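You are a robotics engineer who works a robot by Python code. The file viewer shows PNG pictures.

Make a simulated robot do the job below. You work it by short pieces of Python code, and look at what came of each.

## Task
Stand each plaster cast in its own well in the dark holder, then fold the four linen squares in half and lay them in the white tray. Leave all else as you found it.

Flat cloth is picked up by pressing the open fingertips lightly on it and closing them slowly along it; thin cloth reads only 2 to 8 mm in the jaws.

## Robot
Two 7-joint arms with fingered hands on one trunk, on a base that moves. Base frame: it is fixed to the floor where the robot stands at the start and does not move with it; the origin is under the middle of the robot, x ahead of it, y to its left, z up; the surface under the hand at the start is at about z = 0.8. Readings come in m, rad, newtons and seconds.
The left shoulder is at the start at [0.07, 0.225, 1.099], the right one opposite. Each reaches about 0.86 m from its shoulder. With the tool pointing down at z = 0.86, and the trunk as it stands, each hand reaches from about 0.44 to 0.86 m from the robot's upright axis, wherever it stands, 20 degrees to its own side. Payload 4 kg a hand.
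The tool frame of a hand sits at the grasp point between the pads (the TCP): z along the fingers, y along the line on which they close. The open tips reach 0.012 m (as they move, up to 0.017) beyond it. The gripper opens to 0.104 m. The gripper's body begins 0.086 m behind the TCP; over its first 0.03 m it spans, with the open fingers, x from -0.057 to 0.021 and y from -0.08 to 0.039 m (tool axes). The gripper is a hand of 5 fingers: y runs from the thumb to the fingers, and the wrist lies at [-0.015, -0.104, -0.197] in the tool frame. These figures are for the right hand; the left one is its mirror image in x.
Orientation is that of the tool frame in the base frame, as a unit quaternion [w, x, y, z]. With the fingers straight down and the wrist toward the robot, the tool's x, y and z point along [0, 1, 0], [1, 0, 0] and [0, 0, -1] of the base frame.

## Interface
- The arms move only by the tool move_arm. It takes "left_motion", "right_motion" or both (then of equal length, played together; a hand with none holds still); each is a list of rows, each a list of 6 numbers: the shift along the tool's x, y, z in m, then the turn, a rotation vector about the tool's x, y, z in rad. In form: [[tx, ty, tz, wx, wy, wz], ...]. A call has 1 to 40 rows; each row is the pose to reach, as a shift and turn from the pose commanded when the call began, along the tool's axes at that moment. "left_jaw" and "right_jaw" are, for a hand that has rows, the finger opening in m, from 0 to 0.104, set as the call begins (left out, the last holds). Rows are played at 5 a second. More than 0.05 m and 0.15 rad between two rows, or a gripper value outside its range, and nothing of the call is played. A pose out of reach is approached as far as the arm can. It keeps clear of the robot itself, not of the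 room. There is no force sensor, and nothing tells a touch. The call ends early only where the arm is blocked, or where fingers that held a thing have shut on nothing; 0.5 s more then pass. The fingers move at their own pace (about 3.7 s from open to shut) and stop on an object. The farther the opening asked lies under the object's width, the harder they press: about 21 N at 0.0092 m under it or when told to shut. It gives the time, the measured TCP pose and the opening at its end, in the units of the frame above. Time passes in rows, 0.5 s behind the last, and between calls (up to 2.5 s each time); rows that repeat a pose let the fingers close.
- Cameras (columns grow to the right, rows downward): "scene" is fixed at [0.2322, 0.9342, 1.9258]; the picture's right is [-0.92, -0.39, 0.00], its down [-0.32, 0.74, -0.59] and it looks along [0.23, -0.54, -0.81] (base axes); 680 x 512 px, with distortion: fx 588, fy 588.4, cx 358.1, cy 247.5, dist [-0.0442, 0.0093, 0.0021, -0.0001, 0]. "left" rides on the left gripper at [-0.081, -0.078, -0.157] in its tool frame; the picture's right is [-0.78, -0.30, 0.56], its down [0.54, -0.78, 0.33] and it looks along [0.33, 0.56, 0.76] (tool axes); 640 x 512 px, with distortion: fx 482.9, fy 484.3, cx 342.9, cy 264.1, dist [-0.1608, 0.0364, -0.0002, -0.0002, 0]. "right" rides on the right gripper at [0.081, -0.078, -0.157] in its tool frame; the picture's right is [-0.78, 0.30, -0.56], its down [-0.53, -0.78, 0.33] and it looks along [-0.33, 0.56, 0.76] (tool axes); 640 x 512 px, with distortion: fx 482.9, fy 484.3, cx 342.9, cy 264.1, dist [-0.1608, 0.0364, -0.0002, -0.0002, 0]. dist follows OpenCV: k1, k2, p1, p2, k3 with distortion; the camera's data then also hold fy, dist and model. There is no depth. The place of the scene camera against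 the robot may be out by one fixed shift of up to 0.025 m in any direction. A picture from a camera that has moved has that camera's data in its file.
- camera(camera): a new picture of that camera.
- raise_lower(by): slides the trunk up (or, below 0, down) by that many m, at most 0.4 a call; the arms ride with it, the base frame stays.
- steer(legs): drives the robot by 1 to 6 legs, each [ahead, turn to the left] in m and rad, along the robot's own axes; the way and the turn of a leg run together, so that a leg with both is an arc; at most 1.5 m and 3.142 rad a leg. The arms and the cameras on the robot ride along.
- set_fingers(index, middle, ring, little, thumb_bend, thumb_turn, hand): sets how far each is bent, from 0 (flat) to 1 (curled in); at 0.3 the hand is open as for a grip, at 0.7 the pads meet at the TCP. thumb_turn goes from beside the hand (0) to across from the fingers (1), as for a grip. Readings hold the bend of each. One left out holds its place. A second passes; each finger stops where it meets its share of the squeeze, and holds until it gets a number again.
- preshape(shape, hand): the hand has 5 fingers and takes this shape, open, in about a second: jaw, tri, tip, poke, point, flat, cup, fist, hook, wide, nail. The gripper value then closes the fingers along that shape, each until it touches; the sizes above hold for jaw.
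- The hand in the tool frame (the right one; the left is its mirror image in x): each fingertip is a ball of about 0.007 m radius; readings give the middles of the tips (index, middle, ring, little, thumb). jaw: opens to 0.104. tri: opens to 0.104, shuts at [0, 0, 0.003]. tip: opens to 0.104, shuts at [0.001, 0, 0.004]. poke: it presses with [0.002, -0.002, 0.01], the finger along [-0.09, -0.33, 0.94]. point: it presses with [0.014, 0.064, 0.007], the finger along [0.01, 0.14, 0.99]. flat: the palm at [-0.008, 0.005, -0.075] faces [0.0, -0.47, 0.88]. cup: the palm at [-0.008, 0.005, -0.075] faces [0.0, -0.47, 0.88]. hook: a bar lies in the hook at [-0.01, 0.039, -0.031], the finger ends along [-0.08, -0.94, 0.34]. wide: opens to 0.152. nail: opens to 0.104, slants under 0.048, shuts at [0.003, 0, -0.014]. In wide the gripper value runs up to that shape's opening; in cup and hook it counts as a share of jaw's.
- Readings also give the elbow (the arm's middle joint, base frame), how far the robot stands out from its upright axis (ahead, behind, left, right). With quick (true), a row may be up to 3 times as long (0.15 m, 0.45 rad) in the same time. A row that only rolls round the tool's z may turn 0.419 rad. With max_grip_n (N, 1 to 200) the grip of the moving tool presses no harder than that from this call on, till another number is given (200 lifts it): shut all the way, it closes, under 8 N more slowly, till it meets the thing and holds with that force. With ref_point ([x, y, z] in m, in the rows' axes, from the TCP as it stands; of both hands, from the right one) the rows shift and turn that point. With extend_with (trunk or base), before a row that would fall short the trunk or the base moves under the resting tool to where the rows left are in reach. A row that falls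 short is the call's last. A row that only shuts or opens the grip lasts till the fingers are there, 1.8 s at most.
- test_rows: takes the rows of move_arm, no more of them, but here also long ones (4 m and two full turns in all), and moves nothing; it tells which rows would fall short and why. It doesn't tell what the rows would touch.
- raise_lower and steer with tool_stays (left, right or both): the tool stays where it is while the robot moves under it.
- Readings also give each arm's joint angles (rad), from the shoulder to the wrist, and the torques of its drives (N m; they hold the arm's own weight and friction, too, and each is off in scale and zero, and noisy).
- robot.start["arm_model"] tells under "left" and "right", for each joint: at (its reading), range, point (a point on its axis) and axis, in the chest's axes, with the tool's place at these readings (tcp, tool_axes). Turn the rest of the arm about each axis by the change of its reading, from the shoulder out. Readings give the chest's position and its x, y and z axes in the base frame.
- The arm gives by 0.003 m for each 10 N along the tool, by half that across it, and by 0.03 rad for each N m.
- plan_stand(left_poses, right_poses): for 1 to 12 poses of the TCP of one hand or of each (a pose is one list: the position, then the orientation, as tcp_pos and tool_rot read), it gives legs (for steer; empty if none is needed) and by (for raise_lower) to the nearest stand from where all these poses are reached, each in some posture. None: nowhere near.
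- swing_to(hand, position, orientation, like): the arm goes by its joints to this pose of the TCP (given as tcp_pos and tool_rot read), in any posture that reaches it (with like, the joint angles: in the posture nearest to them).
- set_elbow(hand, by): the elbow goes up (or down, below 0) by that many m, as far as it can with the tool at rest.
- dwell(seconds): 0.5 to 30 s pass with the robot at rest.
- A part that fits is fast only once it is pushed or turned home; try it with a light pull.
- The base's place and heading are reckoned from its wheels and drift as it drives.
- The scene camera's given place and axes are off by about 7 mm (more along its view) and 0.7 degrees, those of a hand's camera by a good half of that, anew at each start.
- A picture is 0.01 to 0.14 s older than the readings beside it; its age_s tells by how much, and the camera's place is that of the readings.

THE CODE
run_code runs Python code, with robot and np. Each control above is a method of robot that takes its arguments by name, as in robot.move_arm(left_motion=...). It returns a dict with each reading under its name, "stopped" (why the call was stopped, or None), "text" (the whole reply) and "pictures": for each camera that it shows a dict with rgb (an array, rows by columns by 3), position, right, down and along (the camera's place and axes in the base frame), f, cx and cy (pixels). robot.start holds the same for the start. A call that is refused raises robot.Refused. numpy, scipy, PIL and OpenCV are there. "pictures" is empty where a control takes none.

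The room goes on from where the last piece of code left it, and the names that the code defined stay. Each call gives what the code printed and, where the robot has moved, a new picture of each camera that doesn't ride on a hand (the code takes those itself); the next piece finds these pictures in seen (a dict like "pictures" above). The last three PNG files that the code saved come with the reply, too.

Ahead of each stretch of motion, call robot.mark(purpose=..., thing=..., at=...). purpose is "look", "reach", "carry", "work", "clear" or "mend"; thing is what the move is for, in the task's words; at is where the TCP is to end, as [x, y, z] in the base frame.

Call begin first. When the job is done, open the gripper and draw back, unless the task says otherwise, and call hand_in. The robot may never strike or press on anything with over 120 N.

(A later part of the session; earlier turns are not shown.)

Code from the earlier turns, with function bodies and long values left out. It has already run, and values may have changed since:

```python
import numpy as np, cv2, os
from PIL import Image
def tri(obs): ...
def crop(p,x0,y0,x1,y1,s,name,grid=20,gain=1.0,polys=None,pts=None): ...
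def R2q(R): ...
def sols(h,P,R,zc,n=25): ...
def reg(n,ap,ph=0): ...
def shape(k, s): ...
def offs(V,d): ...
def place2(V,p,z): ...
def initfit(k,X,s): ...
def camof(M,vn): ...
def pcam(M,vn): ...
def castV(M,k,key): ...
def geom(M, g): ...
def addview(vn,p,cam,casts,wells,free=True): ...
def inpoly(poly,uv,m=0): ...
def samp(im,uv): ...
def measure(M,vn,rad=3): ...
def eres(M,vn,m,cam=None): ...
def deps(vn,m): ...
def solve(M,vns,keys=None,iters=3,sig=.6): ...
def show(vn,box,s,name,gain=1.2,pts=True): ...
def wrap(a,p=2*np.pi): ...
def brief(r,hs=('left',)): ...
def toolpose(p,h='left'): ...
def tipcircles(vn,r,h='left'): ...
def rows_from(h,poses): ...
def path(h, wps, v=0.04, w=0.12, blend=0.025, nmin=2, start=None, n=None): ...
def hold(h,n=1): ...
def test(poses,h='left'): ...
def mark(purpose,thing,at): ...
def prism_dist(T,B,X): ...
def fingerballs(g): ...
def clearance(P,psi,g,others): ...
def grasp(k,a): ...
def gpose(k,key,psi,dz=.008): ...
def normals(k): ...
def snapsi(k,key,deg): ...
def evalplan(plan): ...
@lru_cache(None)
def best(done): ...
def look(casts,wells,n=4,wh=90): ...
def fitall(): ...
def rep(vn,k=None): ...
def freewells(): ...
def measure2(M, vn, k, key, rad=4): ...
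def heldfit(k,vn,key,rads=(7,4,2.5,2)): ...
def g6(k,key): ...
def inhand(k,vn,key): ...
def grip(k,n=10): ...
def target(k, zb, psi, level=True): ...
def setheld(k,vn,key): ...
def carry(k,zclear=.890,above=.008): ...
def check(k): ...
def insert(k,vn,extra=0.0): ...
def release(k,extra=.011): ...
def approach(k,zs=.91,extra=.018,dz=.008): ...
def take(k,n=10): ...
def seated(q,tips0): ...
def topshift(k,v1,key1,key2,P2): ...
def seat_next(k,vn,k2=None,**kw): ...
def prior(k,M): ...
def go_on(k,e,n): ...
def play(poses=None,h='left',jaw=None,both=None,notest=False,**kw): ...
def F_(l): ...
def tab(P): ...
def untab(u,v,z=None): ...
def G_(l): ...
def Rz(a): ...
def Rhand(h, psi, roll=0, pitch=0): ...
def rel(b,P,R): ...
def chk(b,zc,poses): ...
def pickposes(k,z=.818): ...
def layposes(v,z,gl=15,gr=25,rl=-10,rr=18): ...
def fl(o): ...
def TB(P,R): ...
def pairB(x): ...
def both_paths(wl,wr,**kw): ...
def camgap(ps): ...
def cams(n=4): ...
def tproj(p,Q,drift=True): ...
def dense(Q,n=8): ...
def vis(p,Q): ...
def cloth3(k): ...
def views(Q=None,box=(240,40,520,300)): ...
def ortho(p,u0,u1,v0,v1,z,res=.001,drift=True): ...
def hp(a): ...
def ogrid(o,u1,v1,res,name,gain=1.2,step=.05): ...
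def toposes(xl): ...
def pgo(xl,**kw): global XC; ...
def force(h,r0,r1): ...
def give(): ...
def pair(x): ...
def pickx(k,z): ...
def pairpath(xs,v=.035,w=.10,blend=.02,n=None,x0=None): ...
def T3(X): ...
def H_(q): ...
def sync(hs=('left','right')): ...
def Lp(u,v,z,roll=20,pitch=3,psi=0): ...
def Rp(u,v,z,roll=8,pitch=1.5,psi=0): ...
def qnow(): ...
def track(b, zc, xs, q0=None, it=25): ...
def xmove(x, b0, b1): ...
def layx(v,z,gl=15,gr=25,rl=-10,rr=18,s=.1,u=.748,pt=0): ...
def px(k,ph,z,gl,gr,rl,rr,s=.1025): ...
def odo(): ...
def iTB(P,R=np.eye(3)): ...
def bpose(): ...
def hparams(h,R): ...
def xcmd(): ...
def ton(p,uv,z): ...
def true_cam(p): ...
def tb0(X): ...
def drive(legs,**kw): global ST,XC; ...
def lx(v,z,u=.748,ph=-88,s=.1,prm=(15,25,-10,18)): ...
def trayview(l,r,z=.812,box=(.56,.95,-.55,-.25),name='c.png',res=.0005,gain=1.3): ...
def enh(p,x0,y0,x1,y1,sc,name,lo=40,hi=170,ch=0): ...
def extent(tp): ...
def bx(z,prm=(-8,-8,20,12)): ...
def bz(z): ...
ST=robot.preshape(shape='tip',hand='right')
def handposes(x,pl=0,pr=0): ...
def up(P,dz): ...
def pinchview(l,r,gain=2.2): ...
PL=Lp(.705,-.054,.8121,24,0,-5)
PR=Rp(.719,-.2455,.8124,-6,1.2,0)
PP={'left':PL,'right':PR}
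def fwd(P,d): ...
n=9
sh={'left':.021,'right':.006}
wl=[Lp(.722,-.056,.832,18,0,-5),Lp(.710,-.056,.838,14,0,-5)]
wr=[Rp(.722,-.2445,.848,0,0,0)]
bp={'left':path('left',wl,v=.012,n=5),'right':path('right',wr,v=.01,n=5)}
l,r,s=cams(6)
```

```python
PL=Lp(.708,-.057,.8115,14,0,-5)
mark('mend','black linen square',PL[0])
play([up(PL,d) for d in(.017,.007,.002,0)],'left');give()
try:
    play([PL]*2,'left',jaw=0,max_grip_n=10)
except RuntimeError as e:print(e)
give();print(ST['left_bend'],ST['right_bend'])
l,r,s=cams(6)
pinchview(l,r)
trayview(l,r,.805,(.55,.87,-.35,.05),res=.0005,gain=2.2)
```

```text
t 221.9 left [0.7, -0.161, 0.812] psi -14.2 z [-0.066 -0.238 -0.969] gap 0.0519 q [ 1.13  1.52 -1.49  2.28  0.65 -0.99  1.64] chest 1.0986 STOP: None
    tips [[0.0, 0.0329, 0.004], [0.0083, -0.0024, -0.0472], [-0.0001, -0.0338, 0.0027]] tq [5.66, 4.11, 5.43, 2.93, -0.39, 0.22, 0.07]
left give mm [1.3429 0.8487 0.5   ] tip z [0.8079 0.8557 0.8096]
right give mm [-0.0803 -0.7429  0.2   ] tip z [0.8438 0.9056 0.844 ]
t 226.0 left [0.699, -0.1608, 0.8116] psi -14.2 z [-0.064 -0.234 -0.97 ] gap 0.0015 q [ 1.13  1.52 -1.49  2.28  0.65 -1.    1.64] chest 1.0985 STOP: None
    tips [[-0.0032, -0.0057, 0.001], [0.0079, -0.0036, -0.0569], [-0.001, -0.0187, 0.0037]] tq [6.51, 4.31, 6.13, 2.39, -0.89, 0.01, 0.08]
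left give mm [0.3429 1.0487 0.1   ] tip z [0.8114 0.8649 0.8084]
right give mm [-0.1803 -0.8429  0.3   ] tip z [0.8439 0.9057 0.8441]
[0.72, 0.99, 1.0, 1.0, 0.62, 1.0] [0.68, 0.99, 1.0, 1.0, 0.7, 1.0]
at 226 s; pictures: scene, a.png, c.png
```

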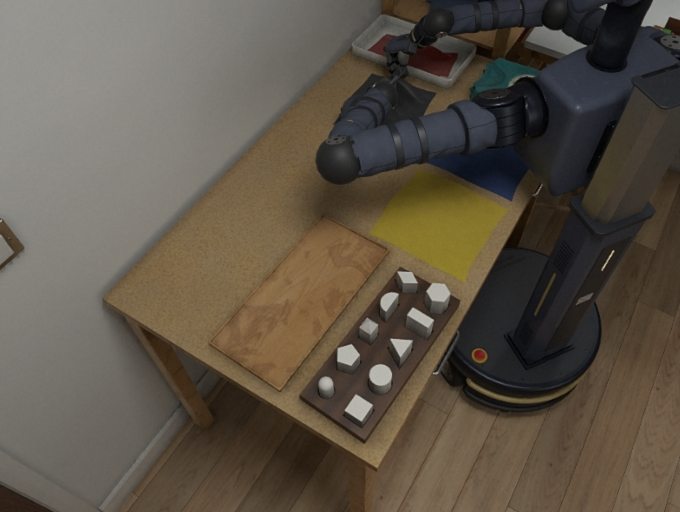

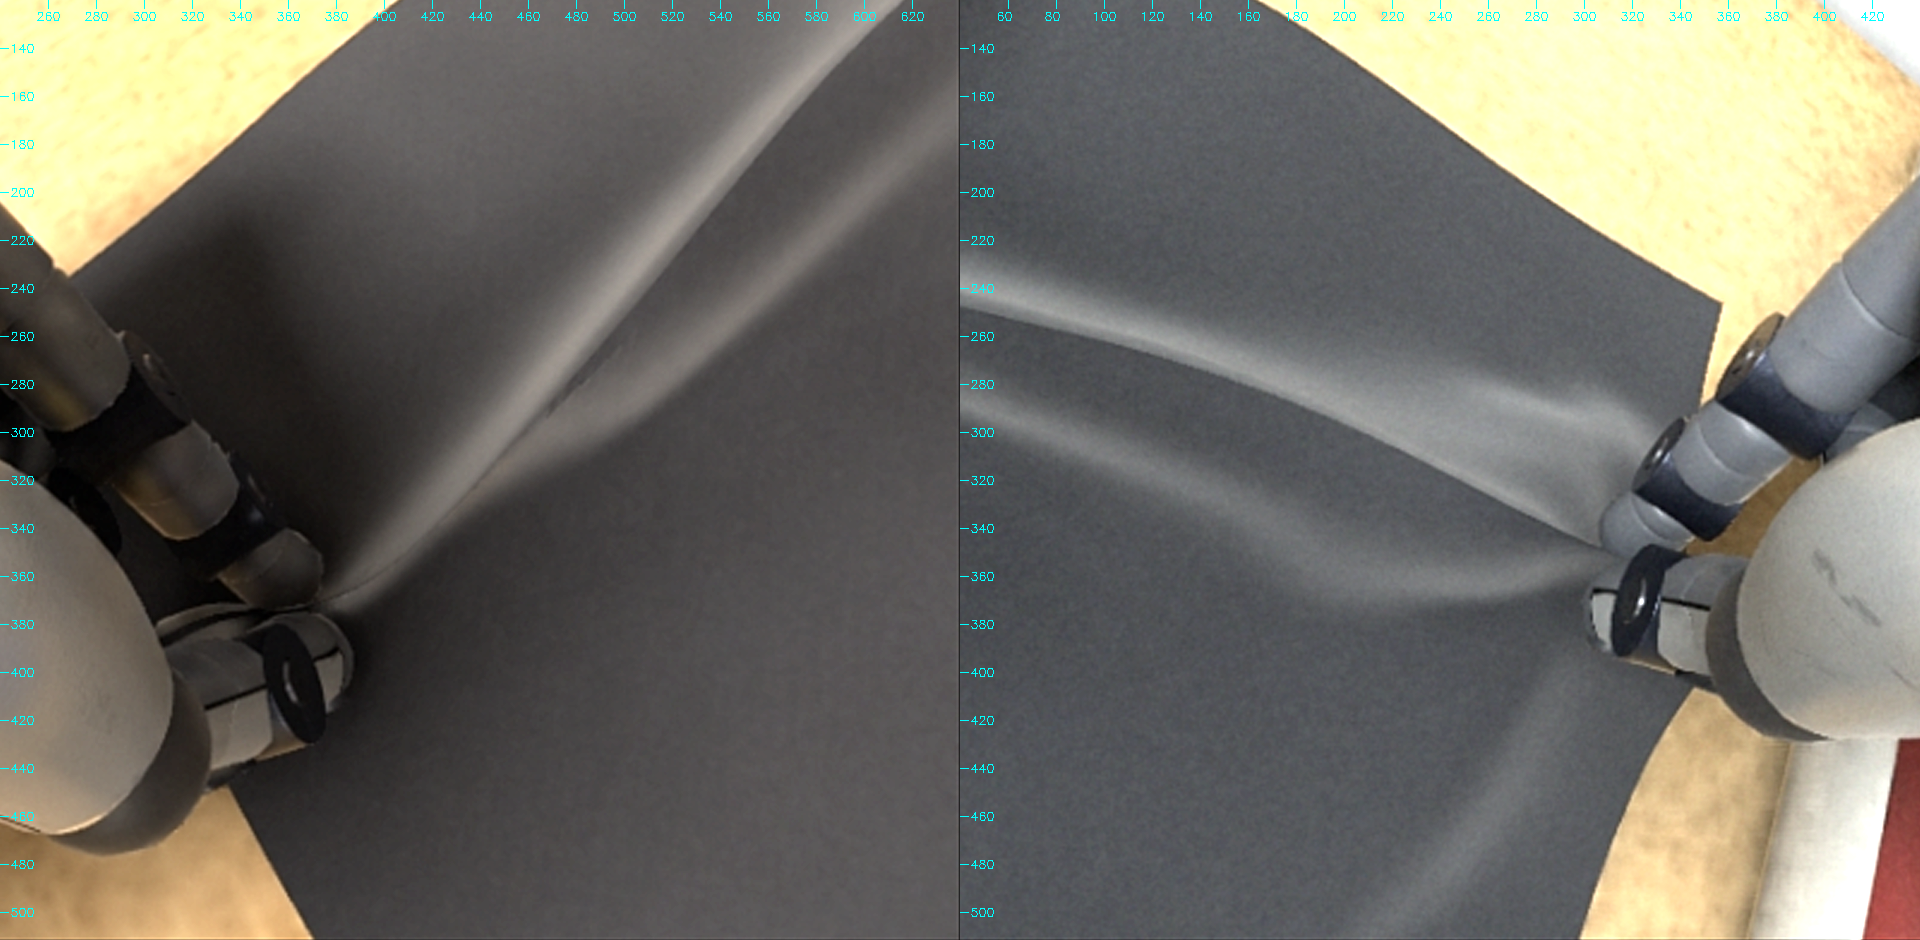

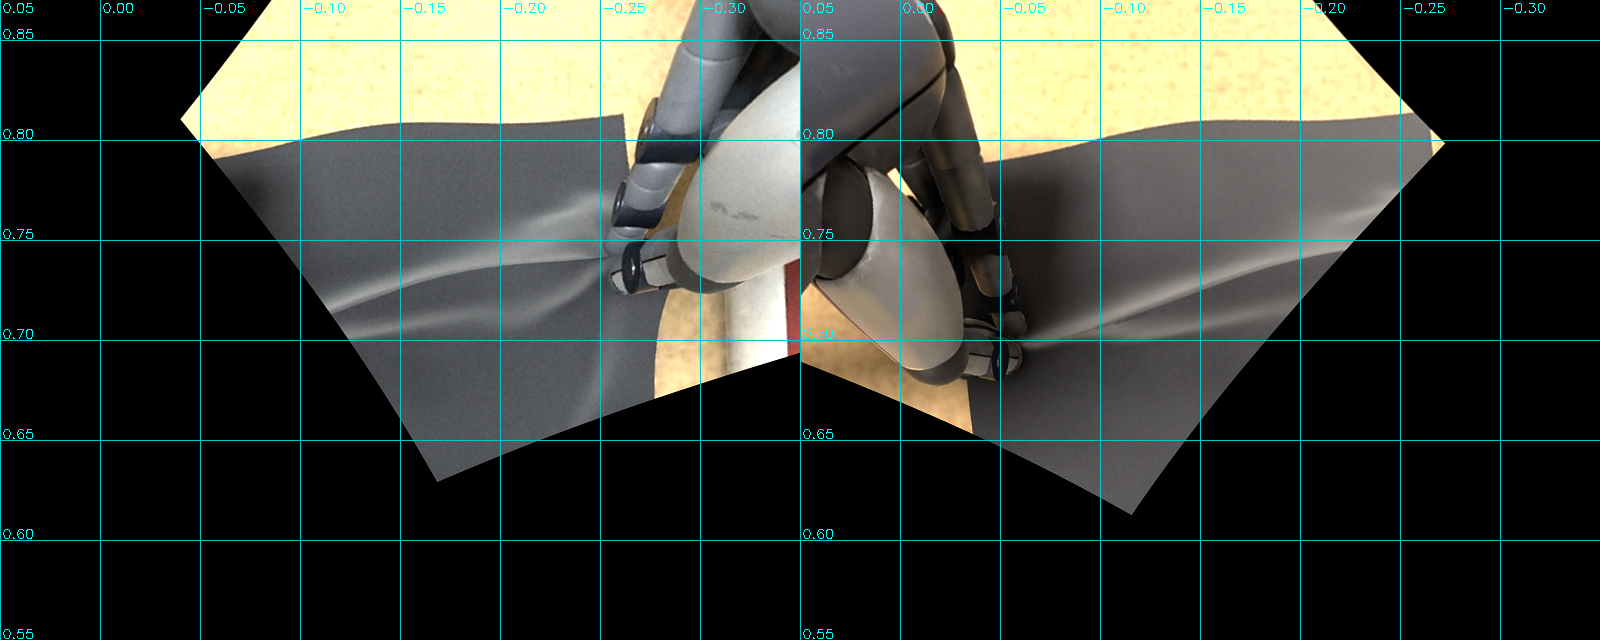

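```python
wl=[Lp(.712,-.055,.848,18,0,-6)]
wr=[Rp(.720,-.246,.850,2,0,0)]
bp={'left':path('left',wl,v=.01,n=5),'right':path('right',wr,v=.01,n=5)}
print(camgap(bp))
mark('work','black linen square',wr[0][0])
try:
    play(both=bp)
except RuntimeError as e:print(e)
XC=xcmd();print(ST['left_bend'],ST['right_bend'],XC)
l,r,s=cams(6)
pinchview(l,r)
```

```text
[0.029 0.033 0.039 0.045 0.048]
t 227.4 left [0.7047, -0.1595, 0.8467] psi -15.3 z [-0.084 -0.293 -0.952] gap 0.0009 q [ 1.17  1.6  -1.43  2.29  0.79 -0.93  1.55] chest 1.0985 STOP: None
    tips [[-0.0032, -0.0057, 0.001], [0.0079, -0.0036, -0.0569], [-0.0003, -0.0191, 0.0028]] tq [6.9, 4.59, 7.57, 2.75, -0.63, 0.52, 0.05]
t 227.4 right [0.6817, -0.3515, 0.8498] psi -9.1 z [ 0.018  0.026 -1.   ] gap 0.0 q [ 1.43 -0.08 -1.55  1.27 -2.2   1.09 -2.24] chest 1.0985 STOP: None
    tips [[0.0007, 0.0044, 0.0044], [-0.0091, -0.0014, -0.0574], [-0.0018, -0.008, 0.0041]] tq [17.45, -1.83, 6.8, 0.0, -0.61, -0.49, -0.04]
[0.72, 0.99, 1.0, 1.0, 0.62, 1.0] [0.68, 0.99, 1.0, 1.0, 0.7, 1.0] [ 0.716  -0.1505  0.849   2.3984  0.0956 -8.3984 -2.3984 18.      2.     -0.    ]
at 227 s; pictures: scene, a.png
```

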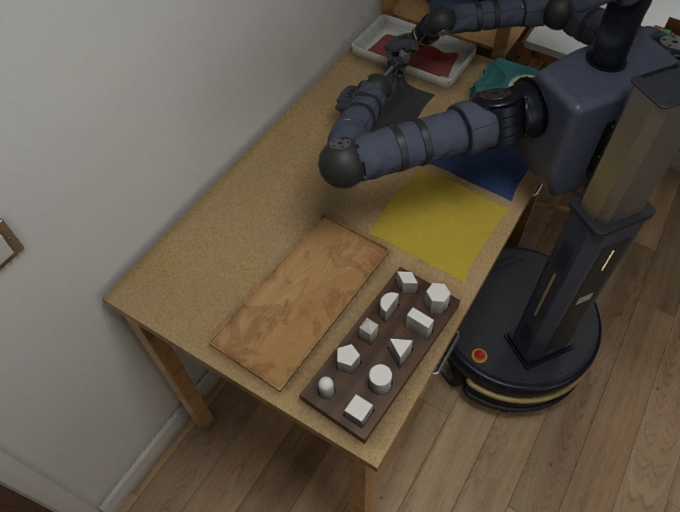

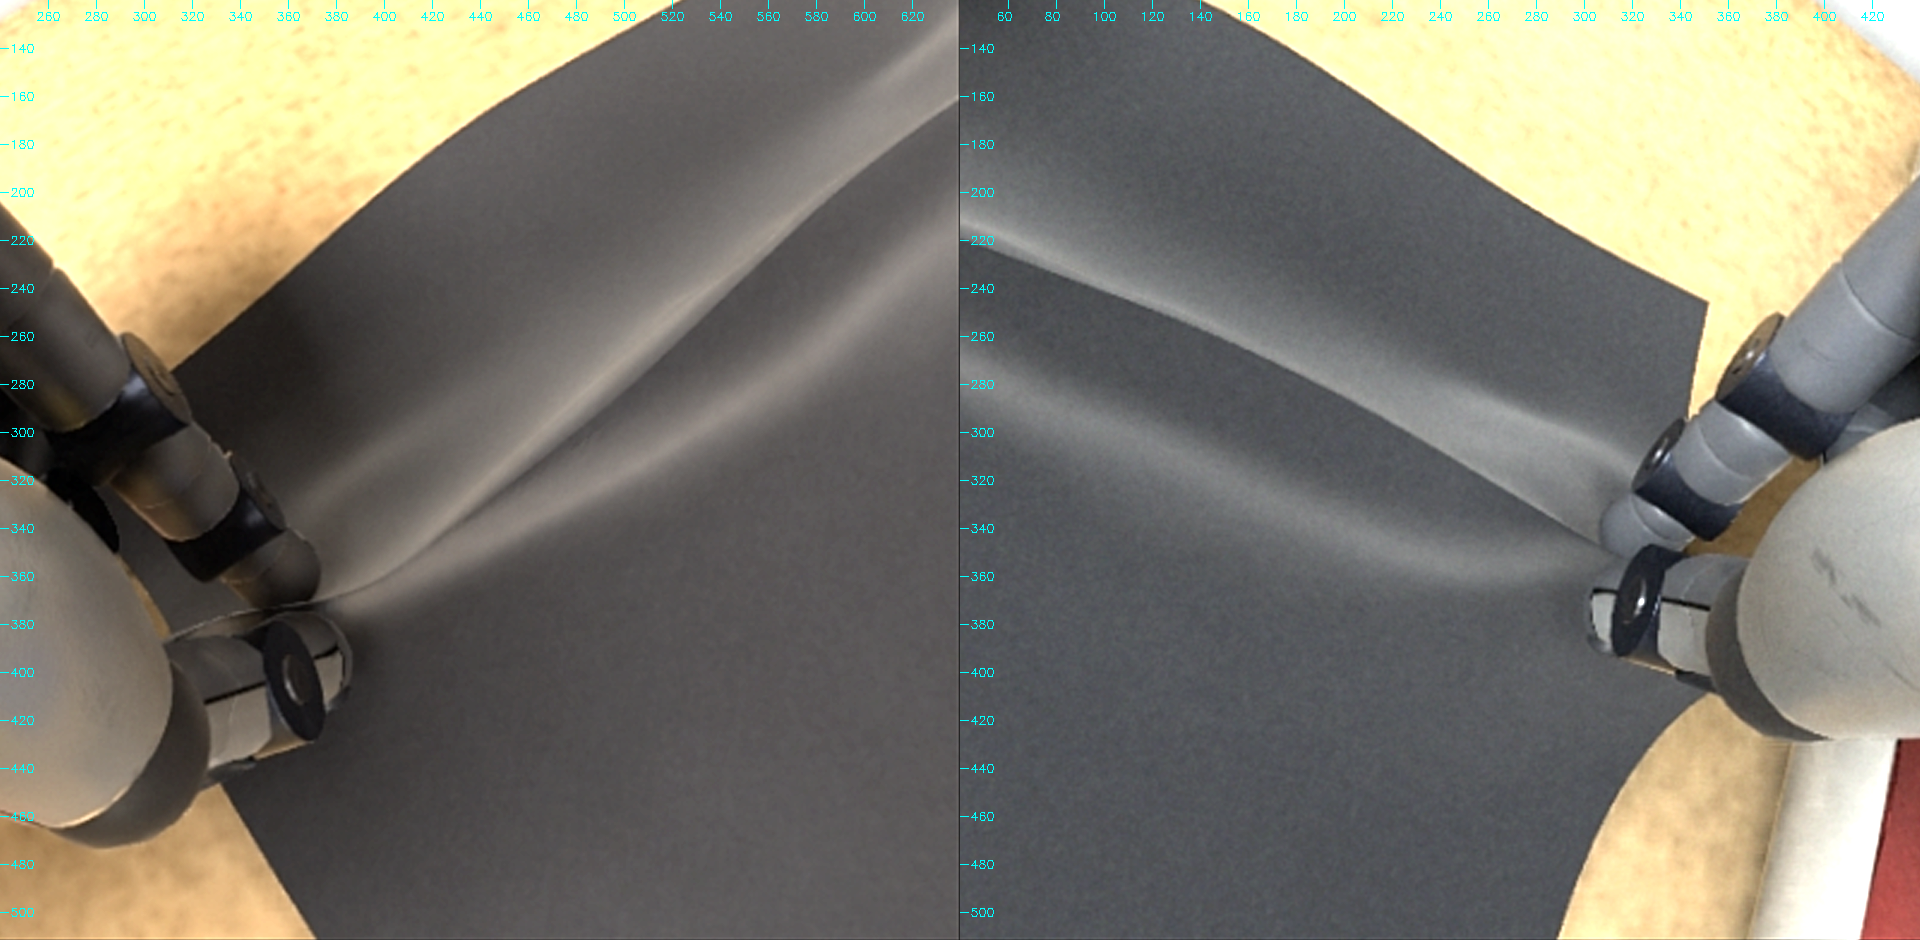

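```python
x1=XC.copy();x1[2]=.955;x1[3]=0;x1[5:9]=[-6,0,18,6];x1[4]=.096
xp=lx(-.255,.975,u=.748,s=.097)
mid=(x1+xp)/2;mid[0]-=.02;mid[2]=.975;mid[1]+=.01
xl=pairpath([x1,mid,xp],v=.028,w=.12,blend=.025)
tp=toposes(xl);print(len(xl),camgap(tp).min(),extent(tp))
mark('carry','black linen square',pairB(xp)['right'][0])
try:pgo(xl)
except RuntimeError as e:print(e)
l,r,s=cams(6)
a=crop(l,0,0,640,512,1.5,'a.png',grid=40,gain=1.8);b=crop(r,0,0,640,512,1.5,'a.png',grid=40,gain=1.8);Image.fromarray(np.hstack([a,b])).save('a.png')
crop(s,340,0,480,110,8,'b.png',grid=10,gain=2)
```

```text
16 0.038 {'left': (array([ 0.618, -0.325,  0.849]), array([0.904, 0.074, 1.182])), 'right': (array([ 0.493, -0.346,  0.848]), array([ 0.79 , -0.153,  1.158]))}
t 231.1 left [0.8047, -0.3754, 0.9732] psi -82.1 z [ 0.168  0.024 -0.985] gap 0.0 q [ 1.52  0.81 -1.26  1.38  1.43 -1.17 -0.2 ] chest 1.0986 STOP: None
    tips [[-0.003, -0.0038, 0.0017], [0.0073, -0.0023, -0.0582], [0.002, -0.0173, 0.0018]] tq [19.09, -0.45, 8.31, 3.44, -0.27, 0.77, 0.11]
t 231.1 right [0.6104, -0.3521, 0.974] psi -71.9 z [ 0.298  0.09  -0.95 ] gap 0.0 q [ 1.76 -0.08 -1.57  1.59 -2.09  1.71 -0.88] chest 1.0986 STOP: None
    tips [[0.0007, 0.0044, 0.0044], [-0.0091, -0.0014, -0.0574], [-0.0007, -0.0088, 0.0041]] tq [15.54, 0.88, 7.19, -1.91, -0.86, 0.09, -0.09]
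at 232 s; pictures: scene, a.png, b.png
```

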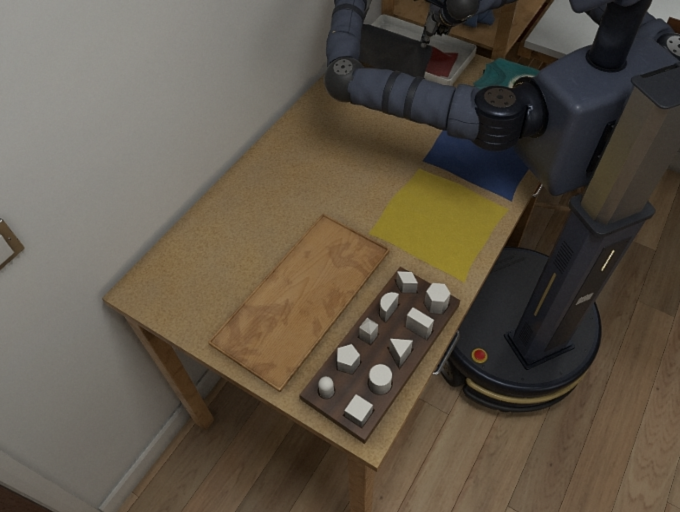

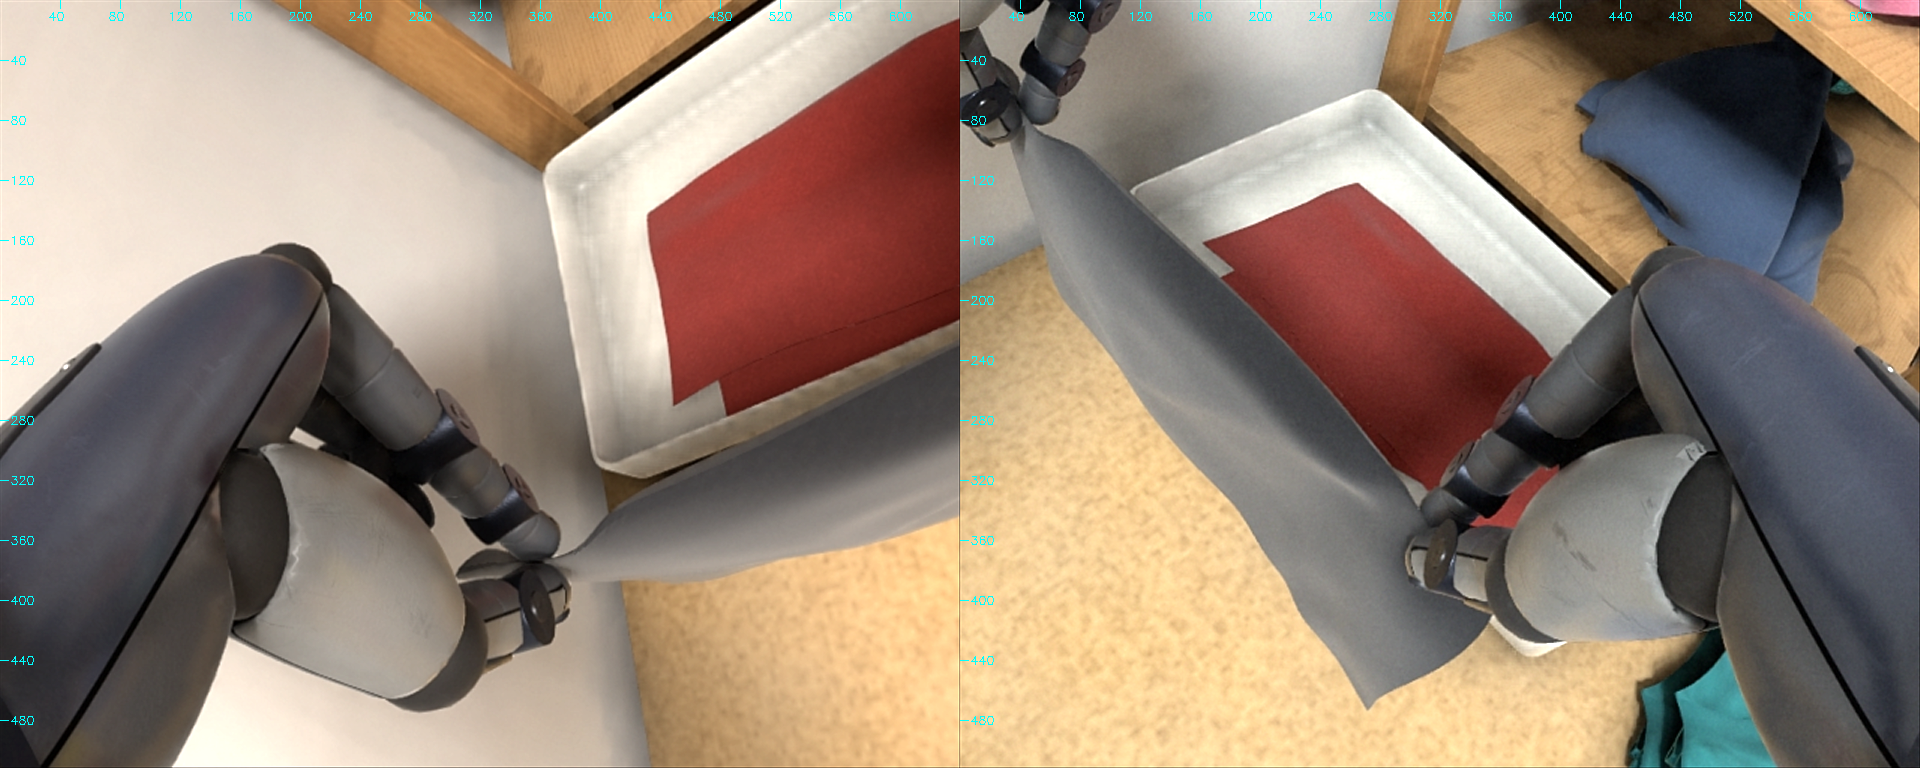

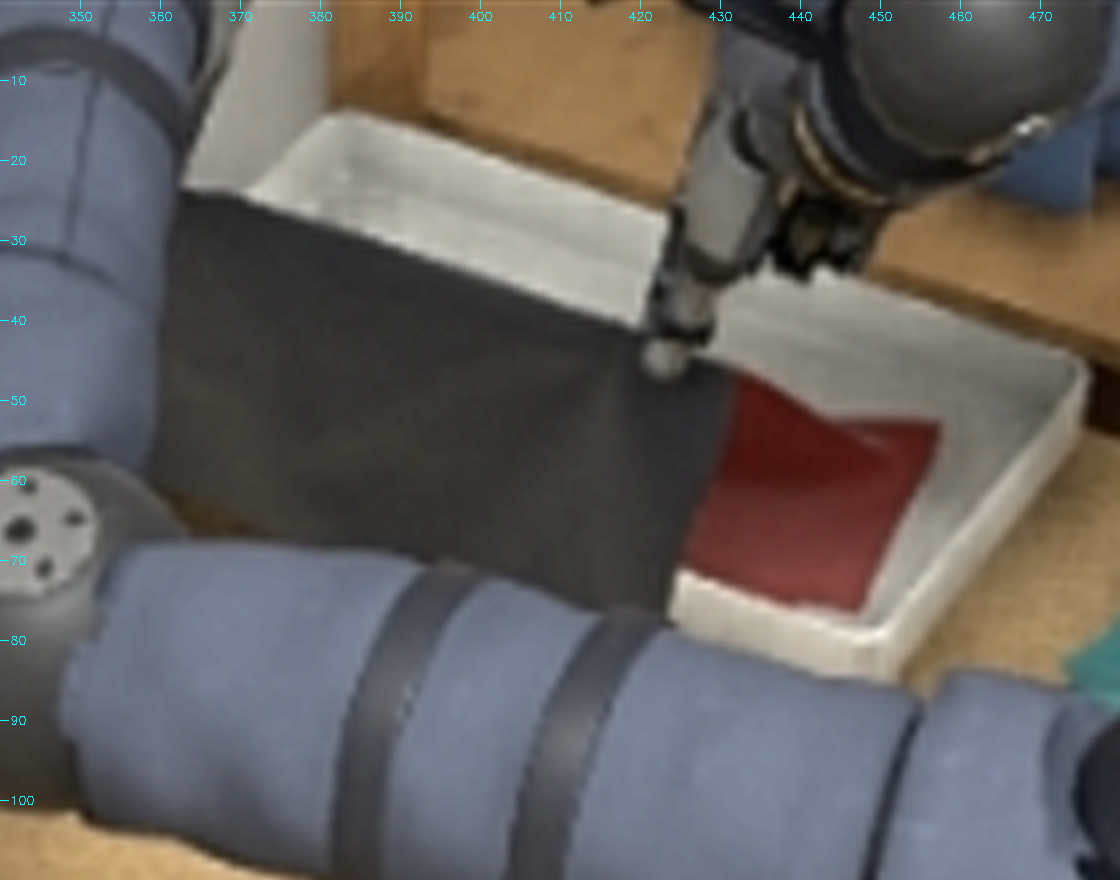

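```python
def laypath(ze,ve=-.457,ph=-90,s=.097,u=.748):
    return pairpath([lx(-.285,.935,u,ph,s),lx(-.345,.912,u,ph,s),lx(ve+.035,.882,u,ph,s),lx(ve,ze,u,ph,s)],v=.022,blend=.015)
xl=laypath(.831)
print(len(xl),camgap(toposes(xl)).min())
mark('carry','black linen square',pairB(xl[-1])['right'][0])
try:pgo(xl)
except RuntimeError as e:print(e)
give()
l,r,s=cams(6)
a=crop(l,0,0,640,512,1.5,'a.png',grid=40,gain=1.8);b=crop(r,0,0,640,512,1.5,'a.png',grid=40,gain=1.8);Image.fromarray(np.hstack([a,b])).save('a.png')
trayview(l,r,.818,gain=1.8)
```

```text
14 0.044
t 235.1 left [0.772, -0.5774, 0.8283] psi -83.8 z [ 0.172  0.021 -0.985] gap 0.0012 q [ 1.39  0.11 -1.3   0.52  1.35 -0.88 -0.44] chest 1.0982 STOP: None
    tips [[-0.0029, -0.006, 0.0016], [0.0071, -0.0026, -0.0563], [0.0023, -0.0178, 0.0021]] tq [23.5, -0.32, 4.42, 4.19, -0.09, 0.86, 0.19]
t 235.1 right [0.58, -0.5495, 0.8314] psi -73.9 z [ 0.306  0.081 -0.949] gap 0.0 q [ 1.55  0.34 -1.8   1.63 -2.35  1.32 -0.99] chest 1.0982 STOP: None
    tips [[0.0007, 0.0044, 0.0044], [-0.0091, -0.0014, -0.0574], [-0.0007, -0.0088, 0.0041]] tq [17.83, -0.82, 7.03, -0.66, -0.79, 0.12, 0.02]
left give mm [-0.1234  0.8279 -2.7   ] tip z [0.8262 0.885  0.8267]
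right give mm [-0.4592 -1.2859  0.4   ] tip z [0.8275 0.883  0.8272]
at 235 s; pictures: scene, a.png, c.png
```

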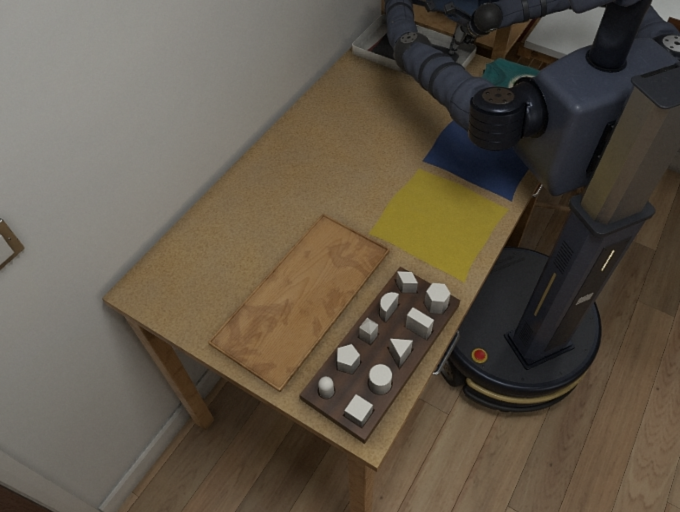

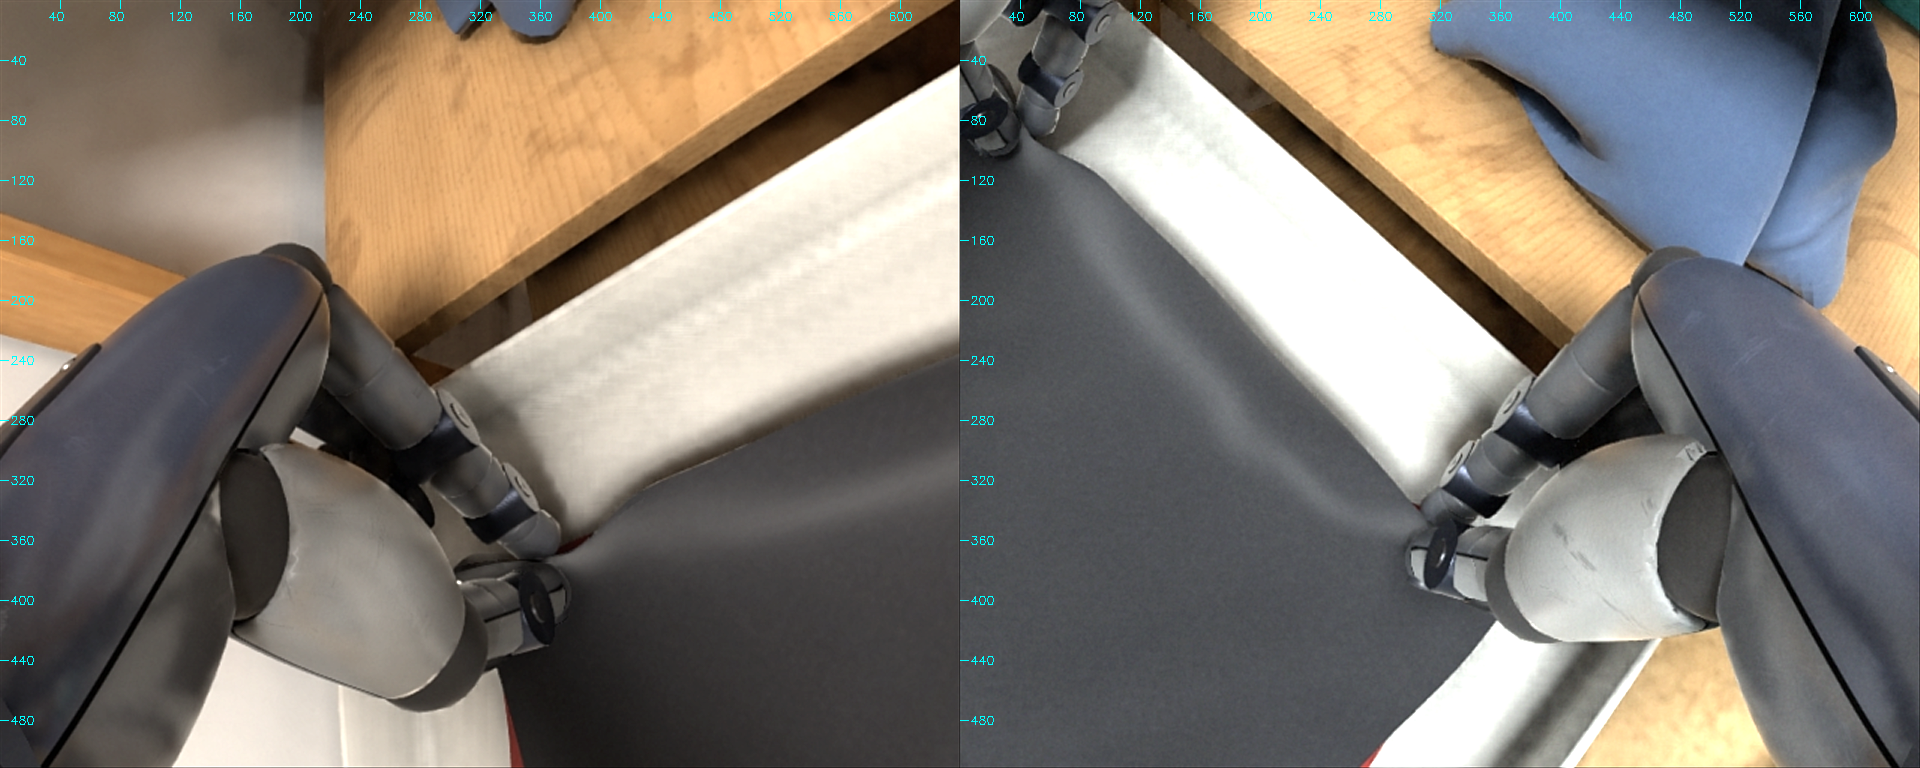

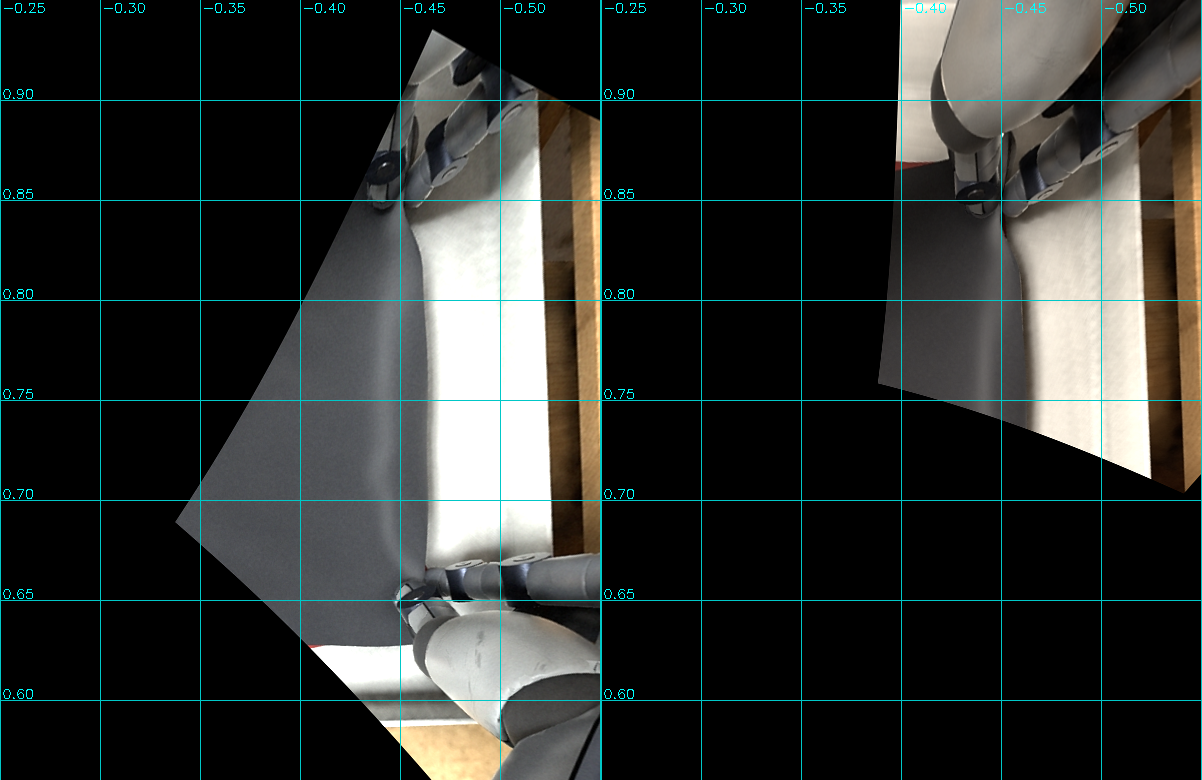

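```python
def release(x,dv=-.006,top=(.735,-.385,.965)):
    def at(a,b):y=np.array(x);y[1]+=a;y[2]+=b;return y
    xl=[at(dv*.4,0),at(dv*.75,0),at(dv,.001),at(dv,.004)]
    e=np.array(x);e[:3]=top
    return xl+pairpath([at(dv,.055),e],x0=xl[-1],v=.03)
xl=release(XC)
mark('clear','black linen square',pairB(xl[-1])['right'][0])
try:pgo(xl,jaw=.026)
except RuntimeError as e:print(e)
l,r,s=cams(8)
a=crop(l,0,0,640,512,1.5,'a.png',grid=40,gain=1.8);b=crop(r,0,0,640,512,1.5,'a.png',grid=40,gain=1.8);Image.fromarray(np.hstack([a,b])).save('a.png')
trayview(l,r,.818,gain=1.8)
```

```text
t 238.4 left [0.7707, -0.5049, 0.9639] psi -83.8 z [ 0.172  0.021 -0.985] gap 0.0219 q [ 1.56  0.44 -1.32  1.05  1.37 -1.12 -0.19] chest 1.0983 STOP: None
    tips [[0.0002, 0.0187, 0.0042], [0.0084, -0.0043, -0.0469], [-0.0002, -0.0208, 0.0023]] tq [22.07, -0.79, 7.52, 3.49, -0.26, 0.79, 0.25]
t 238.4 right [0.5777, -0.4757, 0.9644] psi -73.9 z [ 0.306  0.081 -0.949] gap 0.026 q [ 1.76  0.24 -1.64  1.74 -2.11  1.58 -0.98] chest 1.0983 STOP: None
    tips [[-0.0002, 0.0205, 0.0044], [-0.008, -0.003, -0.0474], [-0.0003, -0.0209, 0.0036]] tq [16.39, 0.29, 6.97, -2.11, -0.91, 0.06, -0.09]
at 238 s; pictures: scene, a.png, c.png
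```

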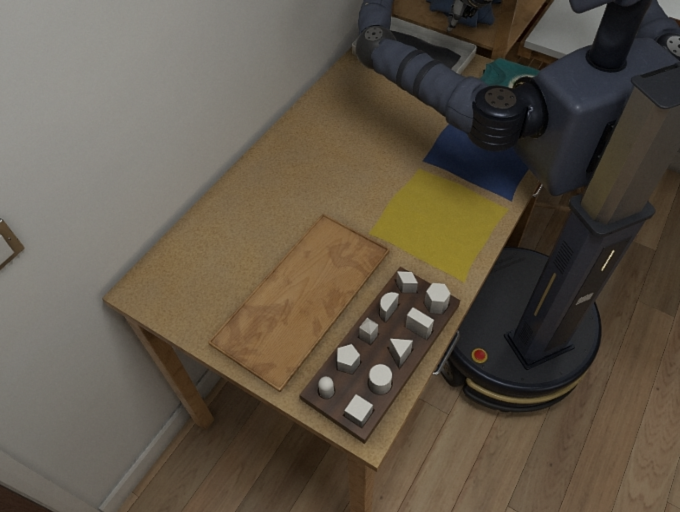

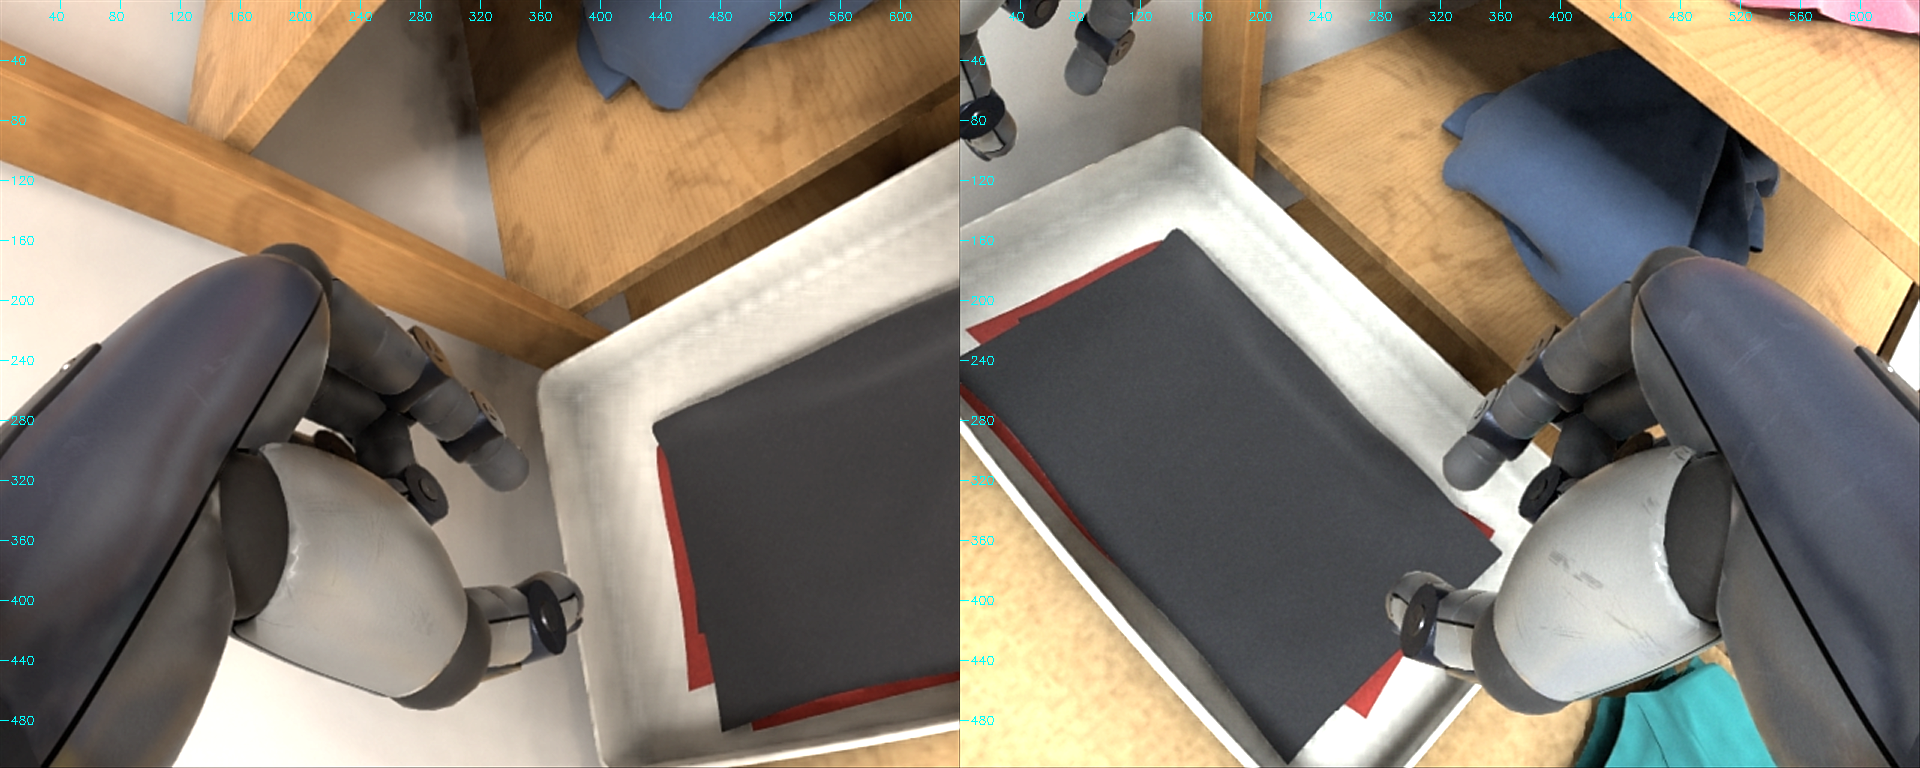

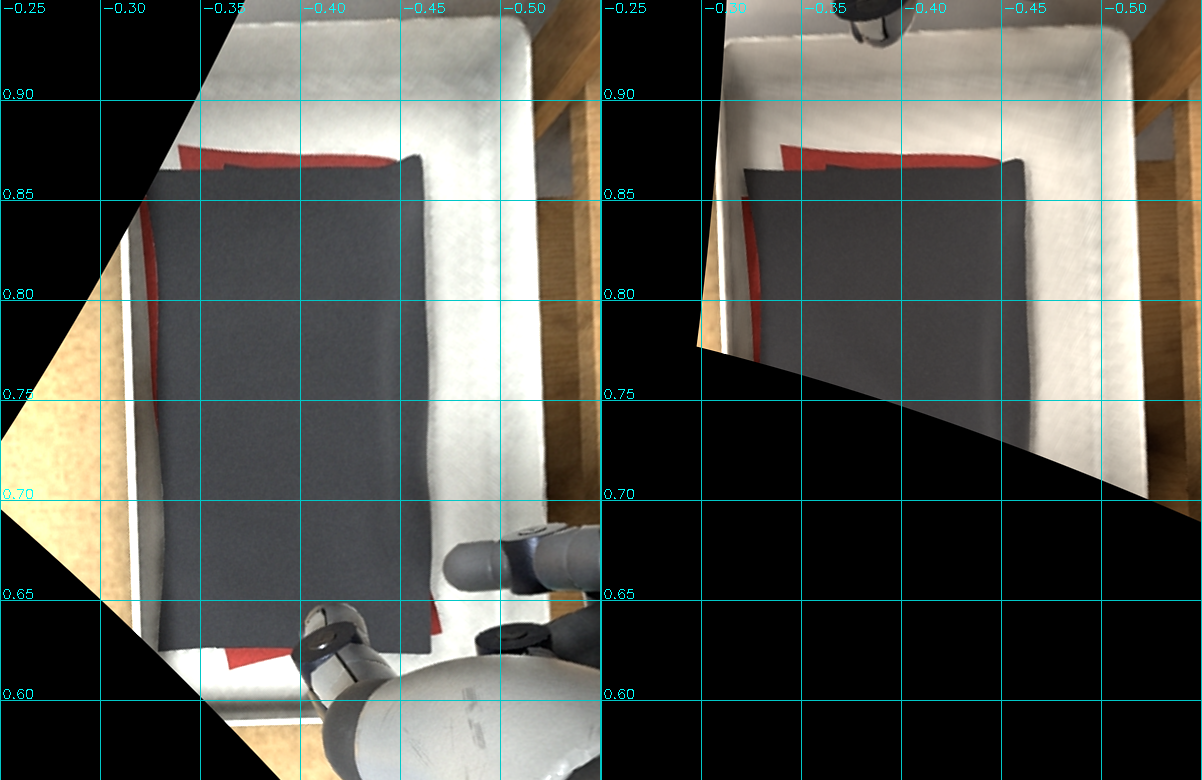

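```python
print(ST['t'],XC)
l,r,s=cams(12)
a=enh(r,0,130,200,300,5,'a.png',lo=20,hi=110,ch=1)
b=enh(l,420,250,560,512,4.5,'b.png',lo=20,hi=110,ch=1)
enh(r,100,140,380,512,3,'c.png',lo=28,hi=55,ch=1)
for a,b in(((145,153),(436,283)),((38.5,212),(467,422)),((3.5,219.5),(459.5,460))):
    X,e=tri([(r,np.array([a])),(l,np.array([b]))]);print(iTB(X)[0],e)
```

```text
238.4 [  0.735  -0.385   0.965 -90.      0.097  15.     25.    -10.     18.      0.   ]
[ 0.8637 -0.4553  0.8281] [0.0006421389071748485, 0.0006421389071748322]
[ 0.8638 -0.3614  0.8241] [0.0003120327484098892, 0.0003120327484100809]
[ 0.8786 -0.3393  0.8164] [0.0004155288748335139, 0.0004155288748334636]
at 238 s; pictures: a.png, b.png, c.png
```

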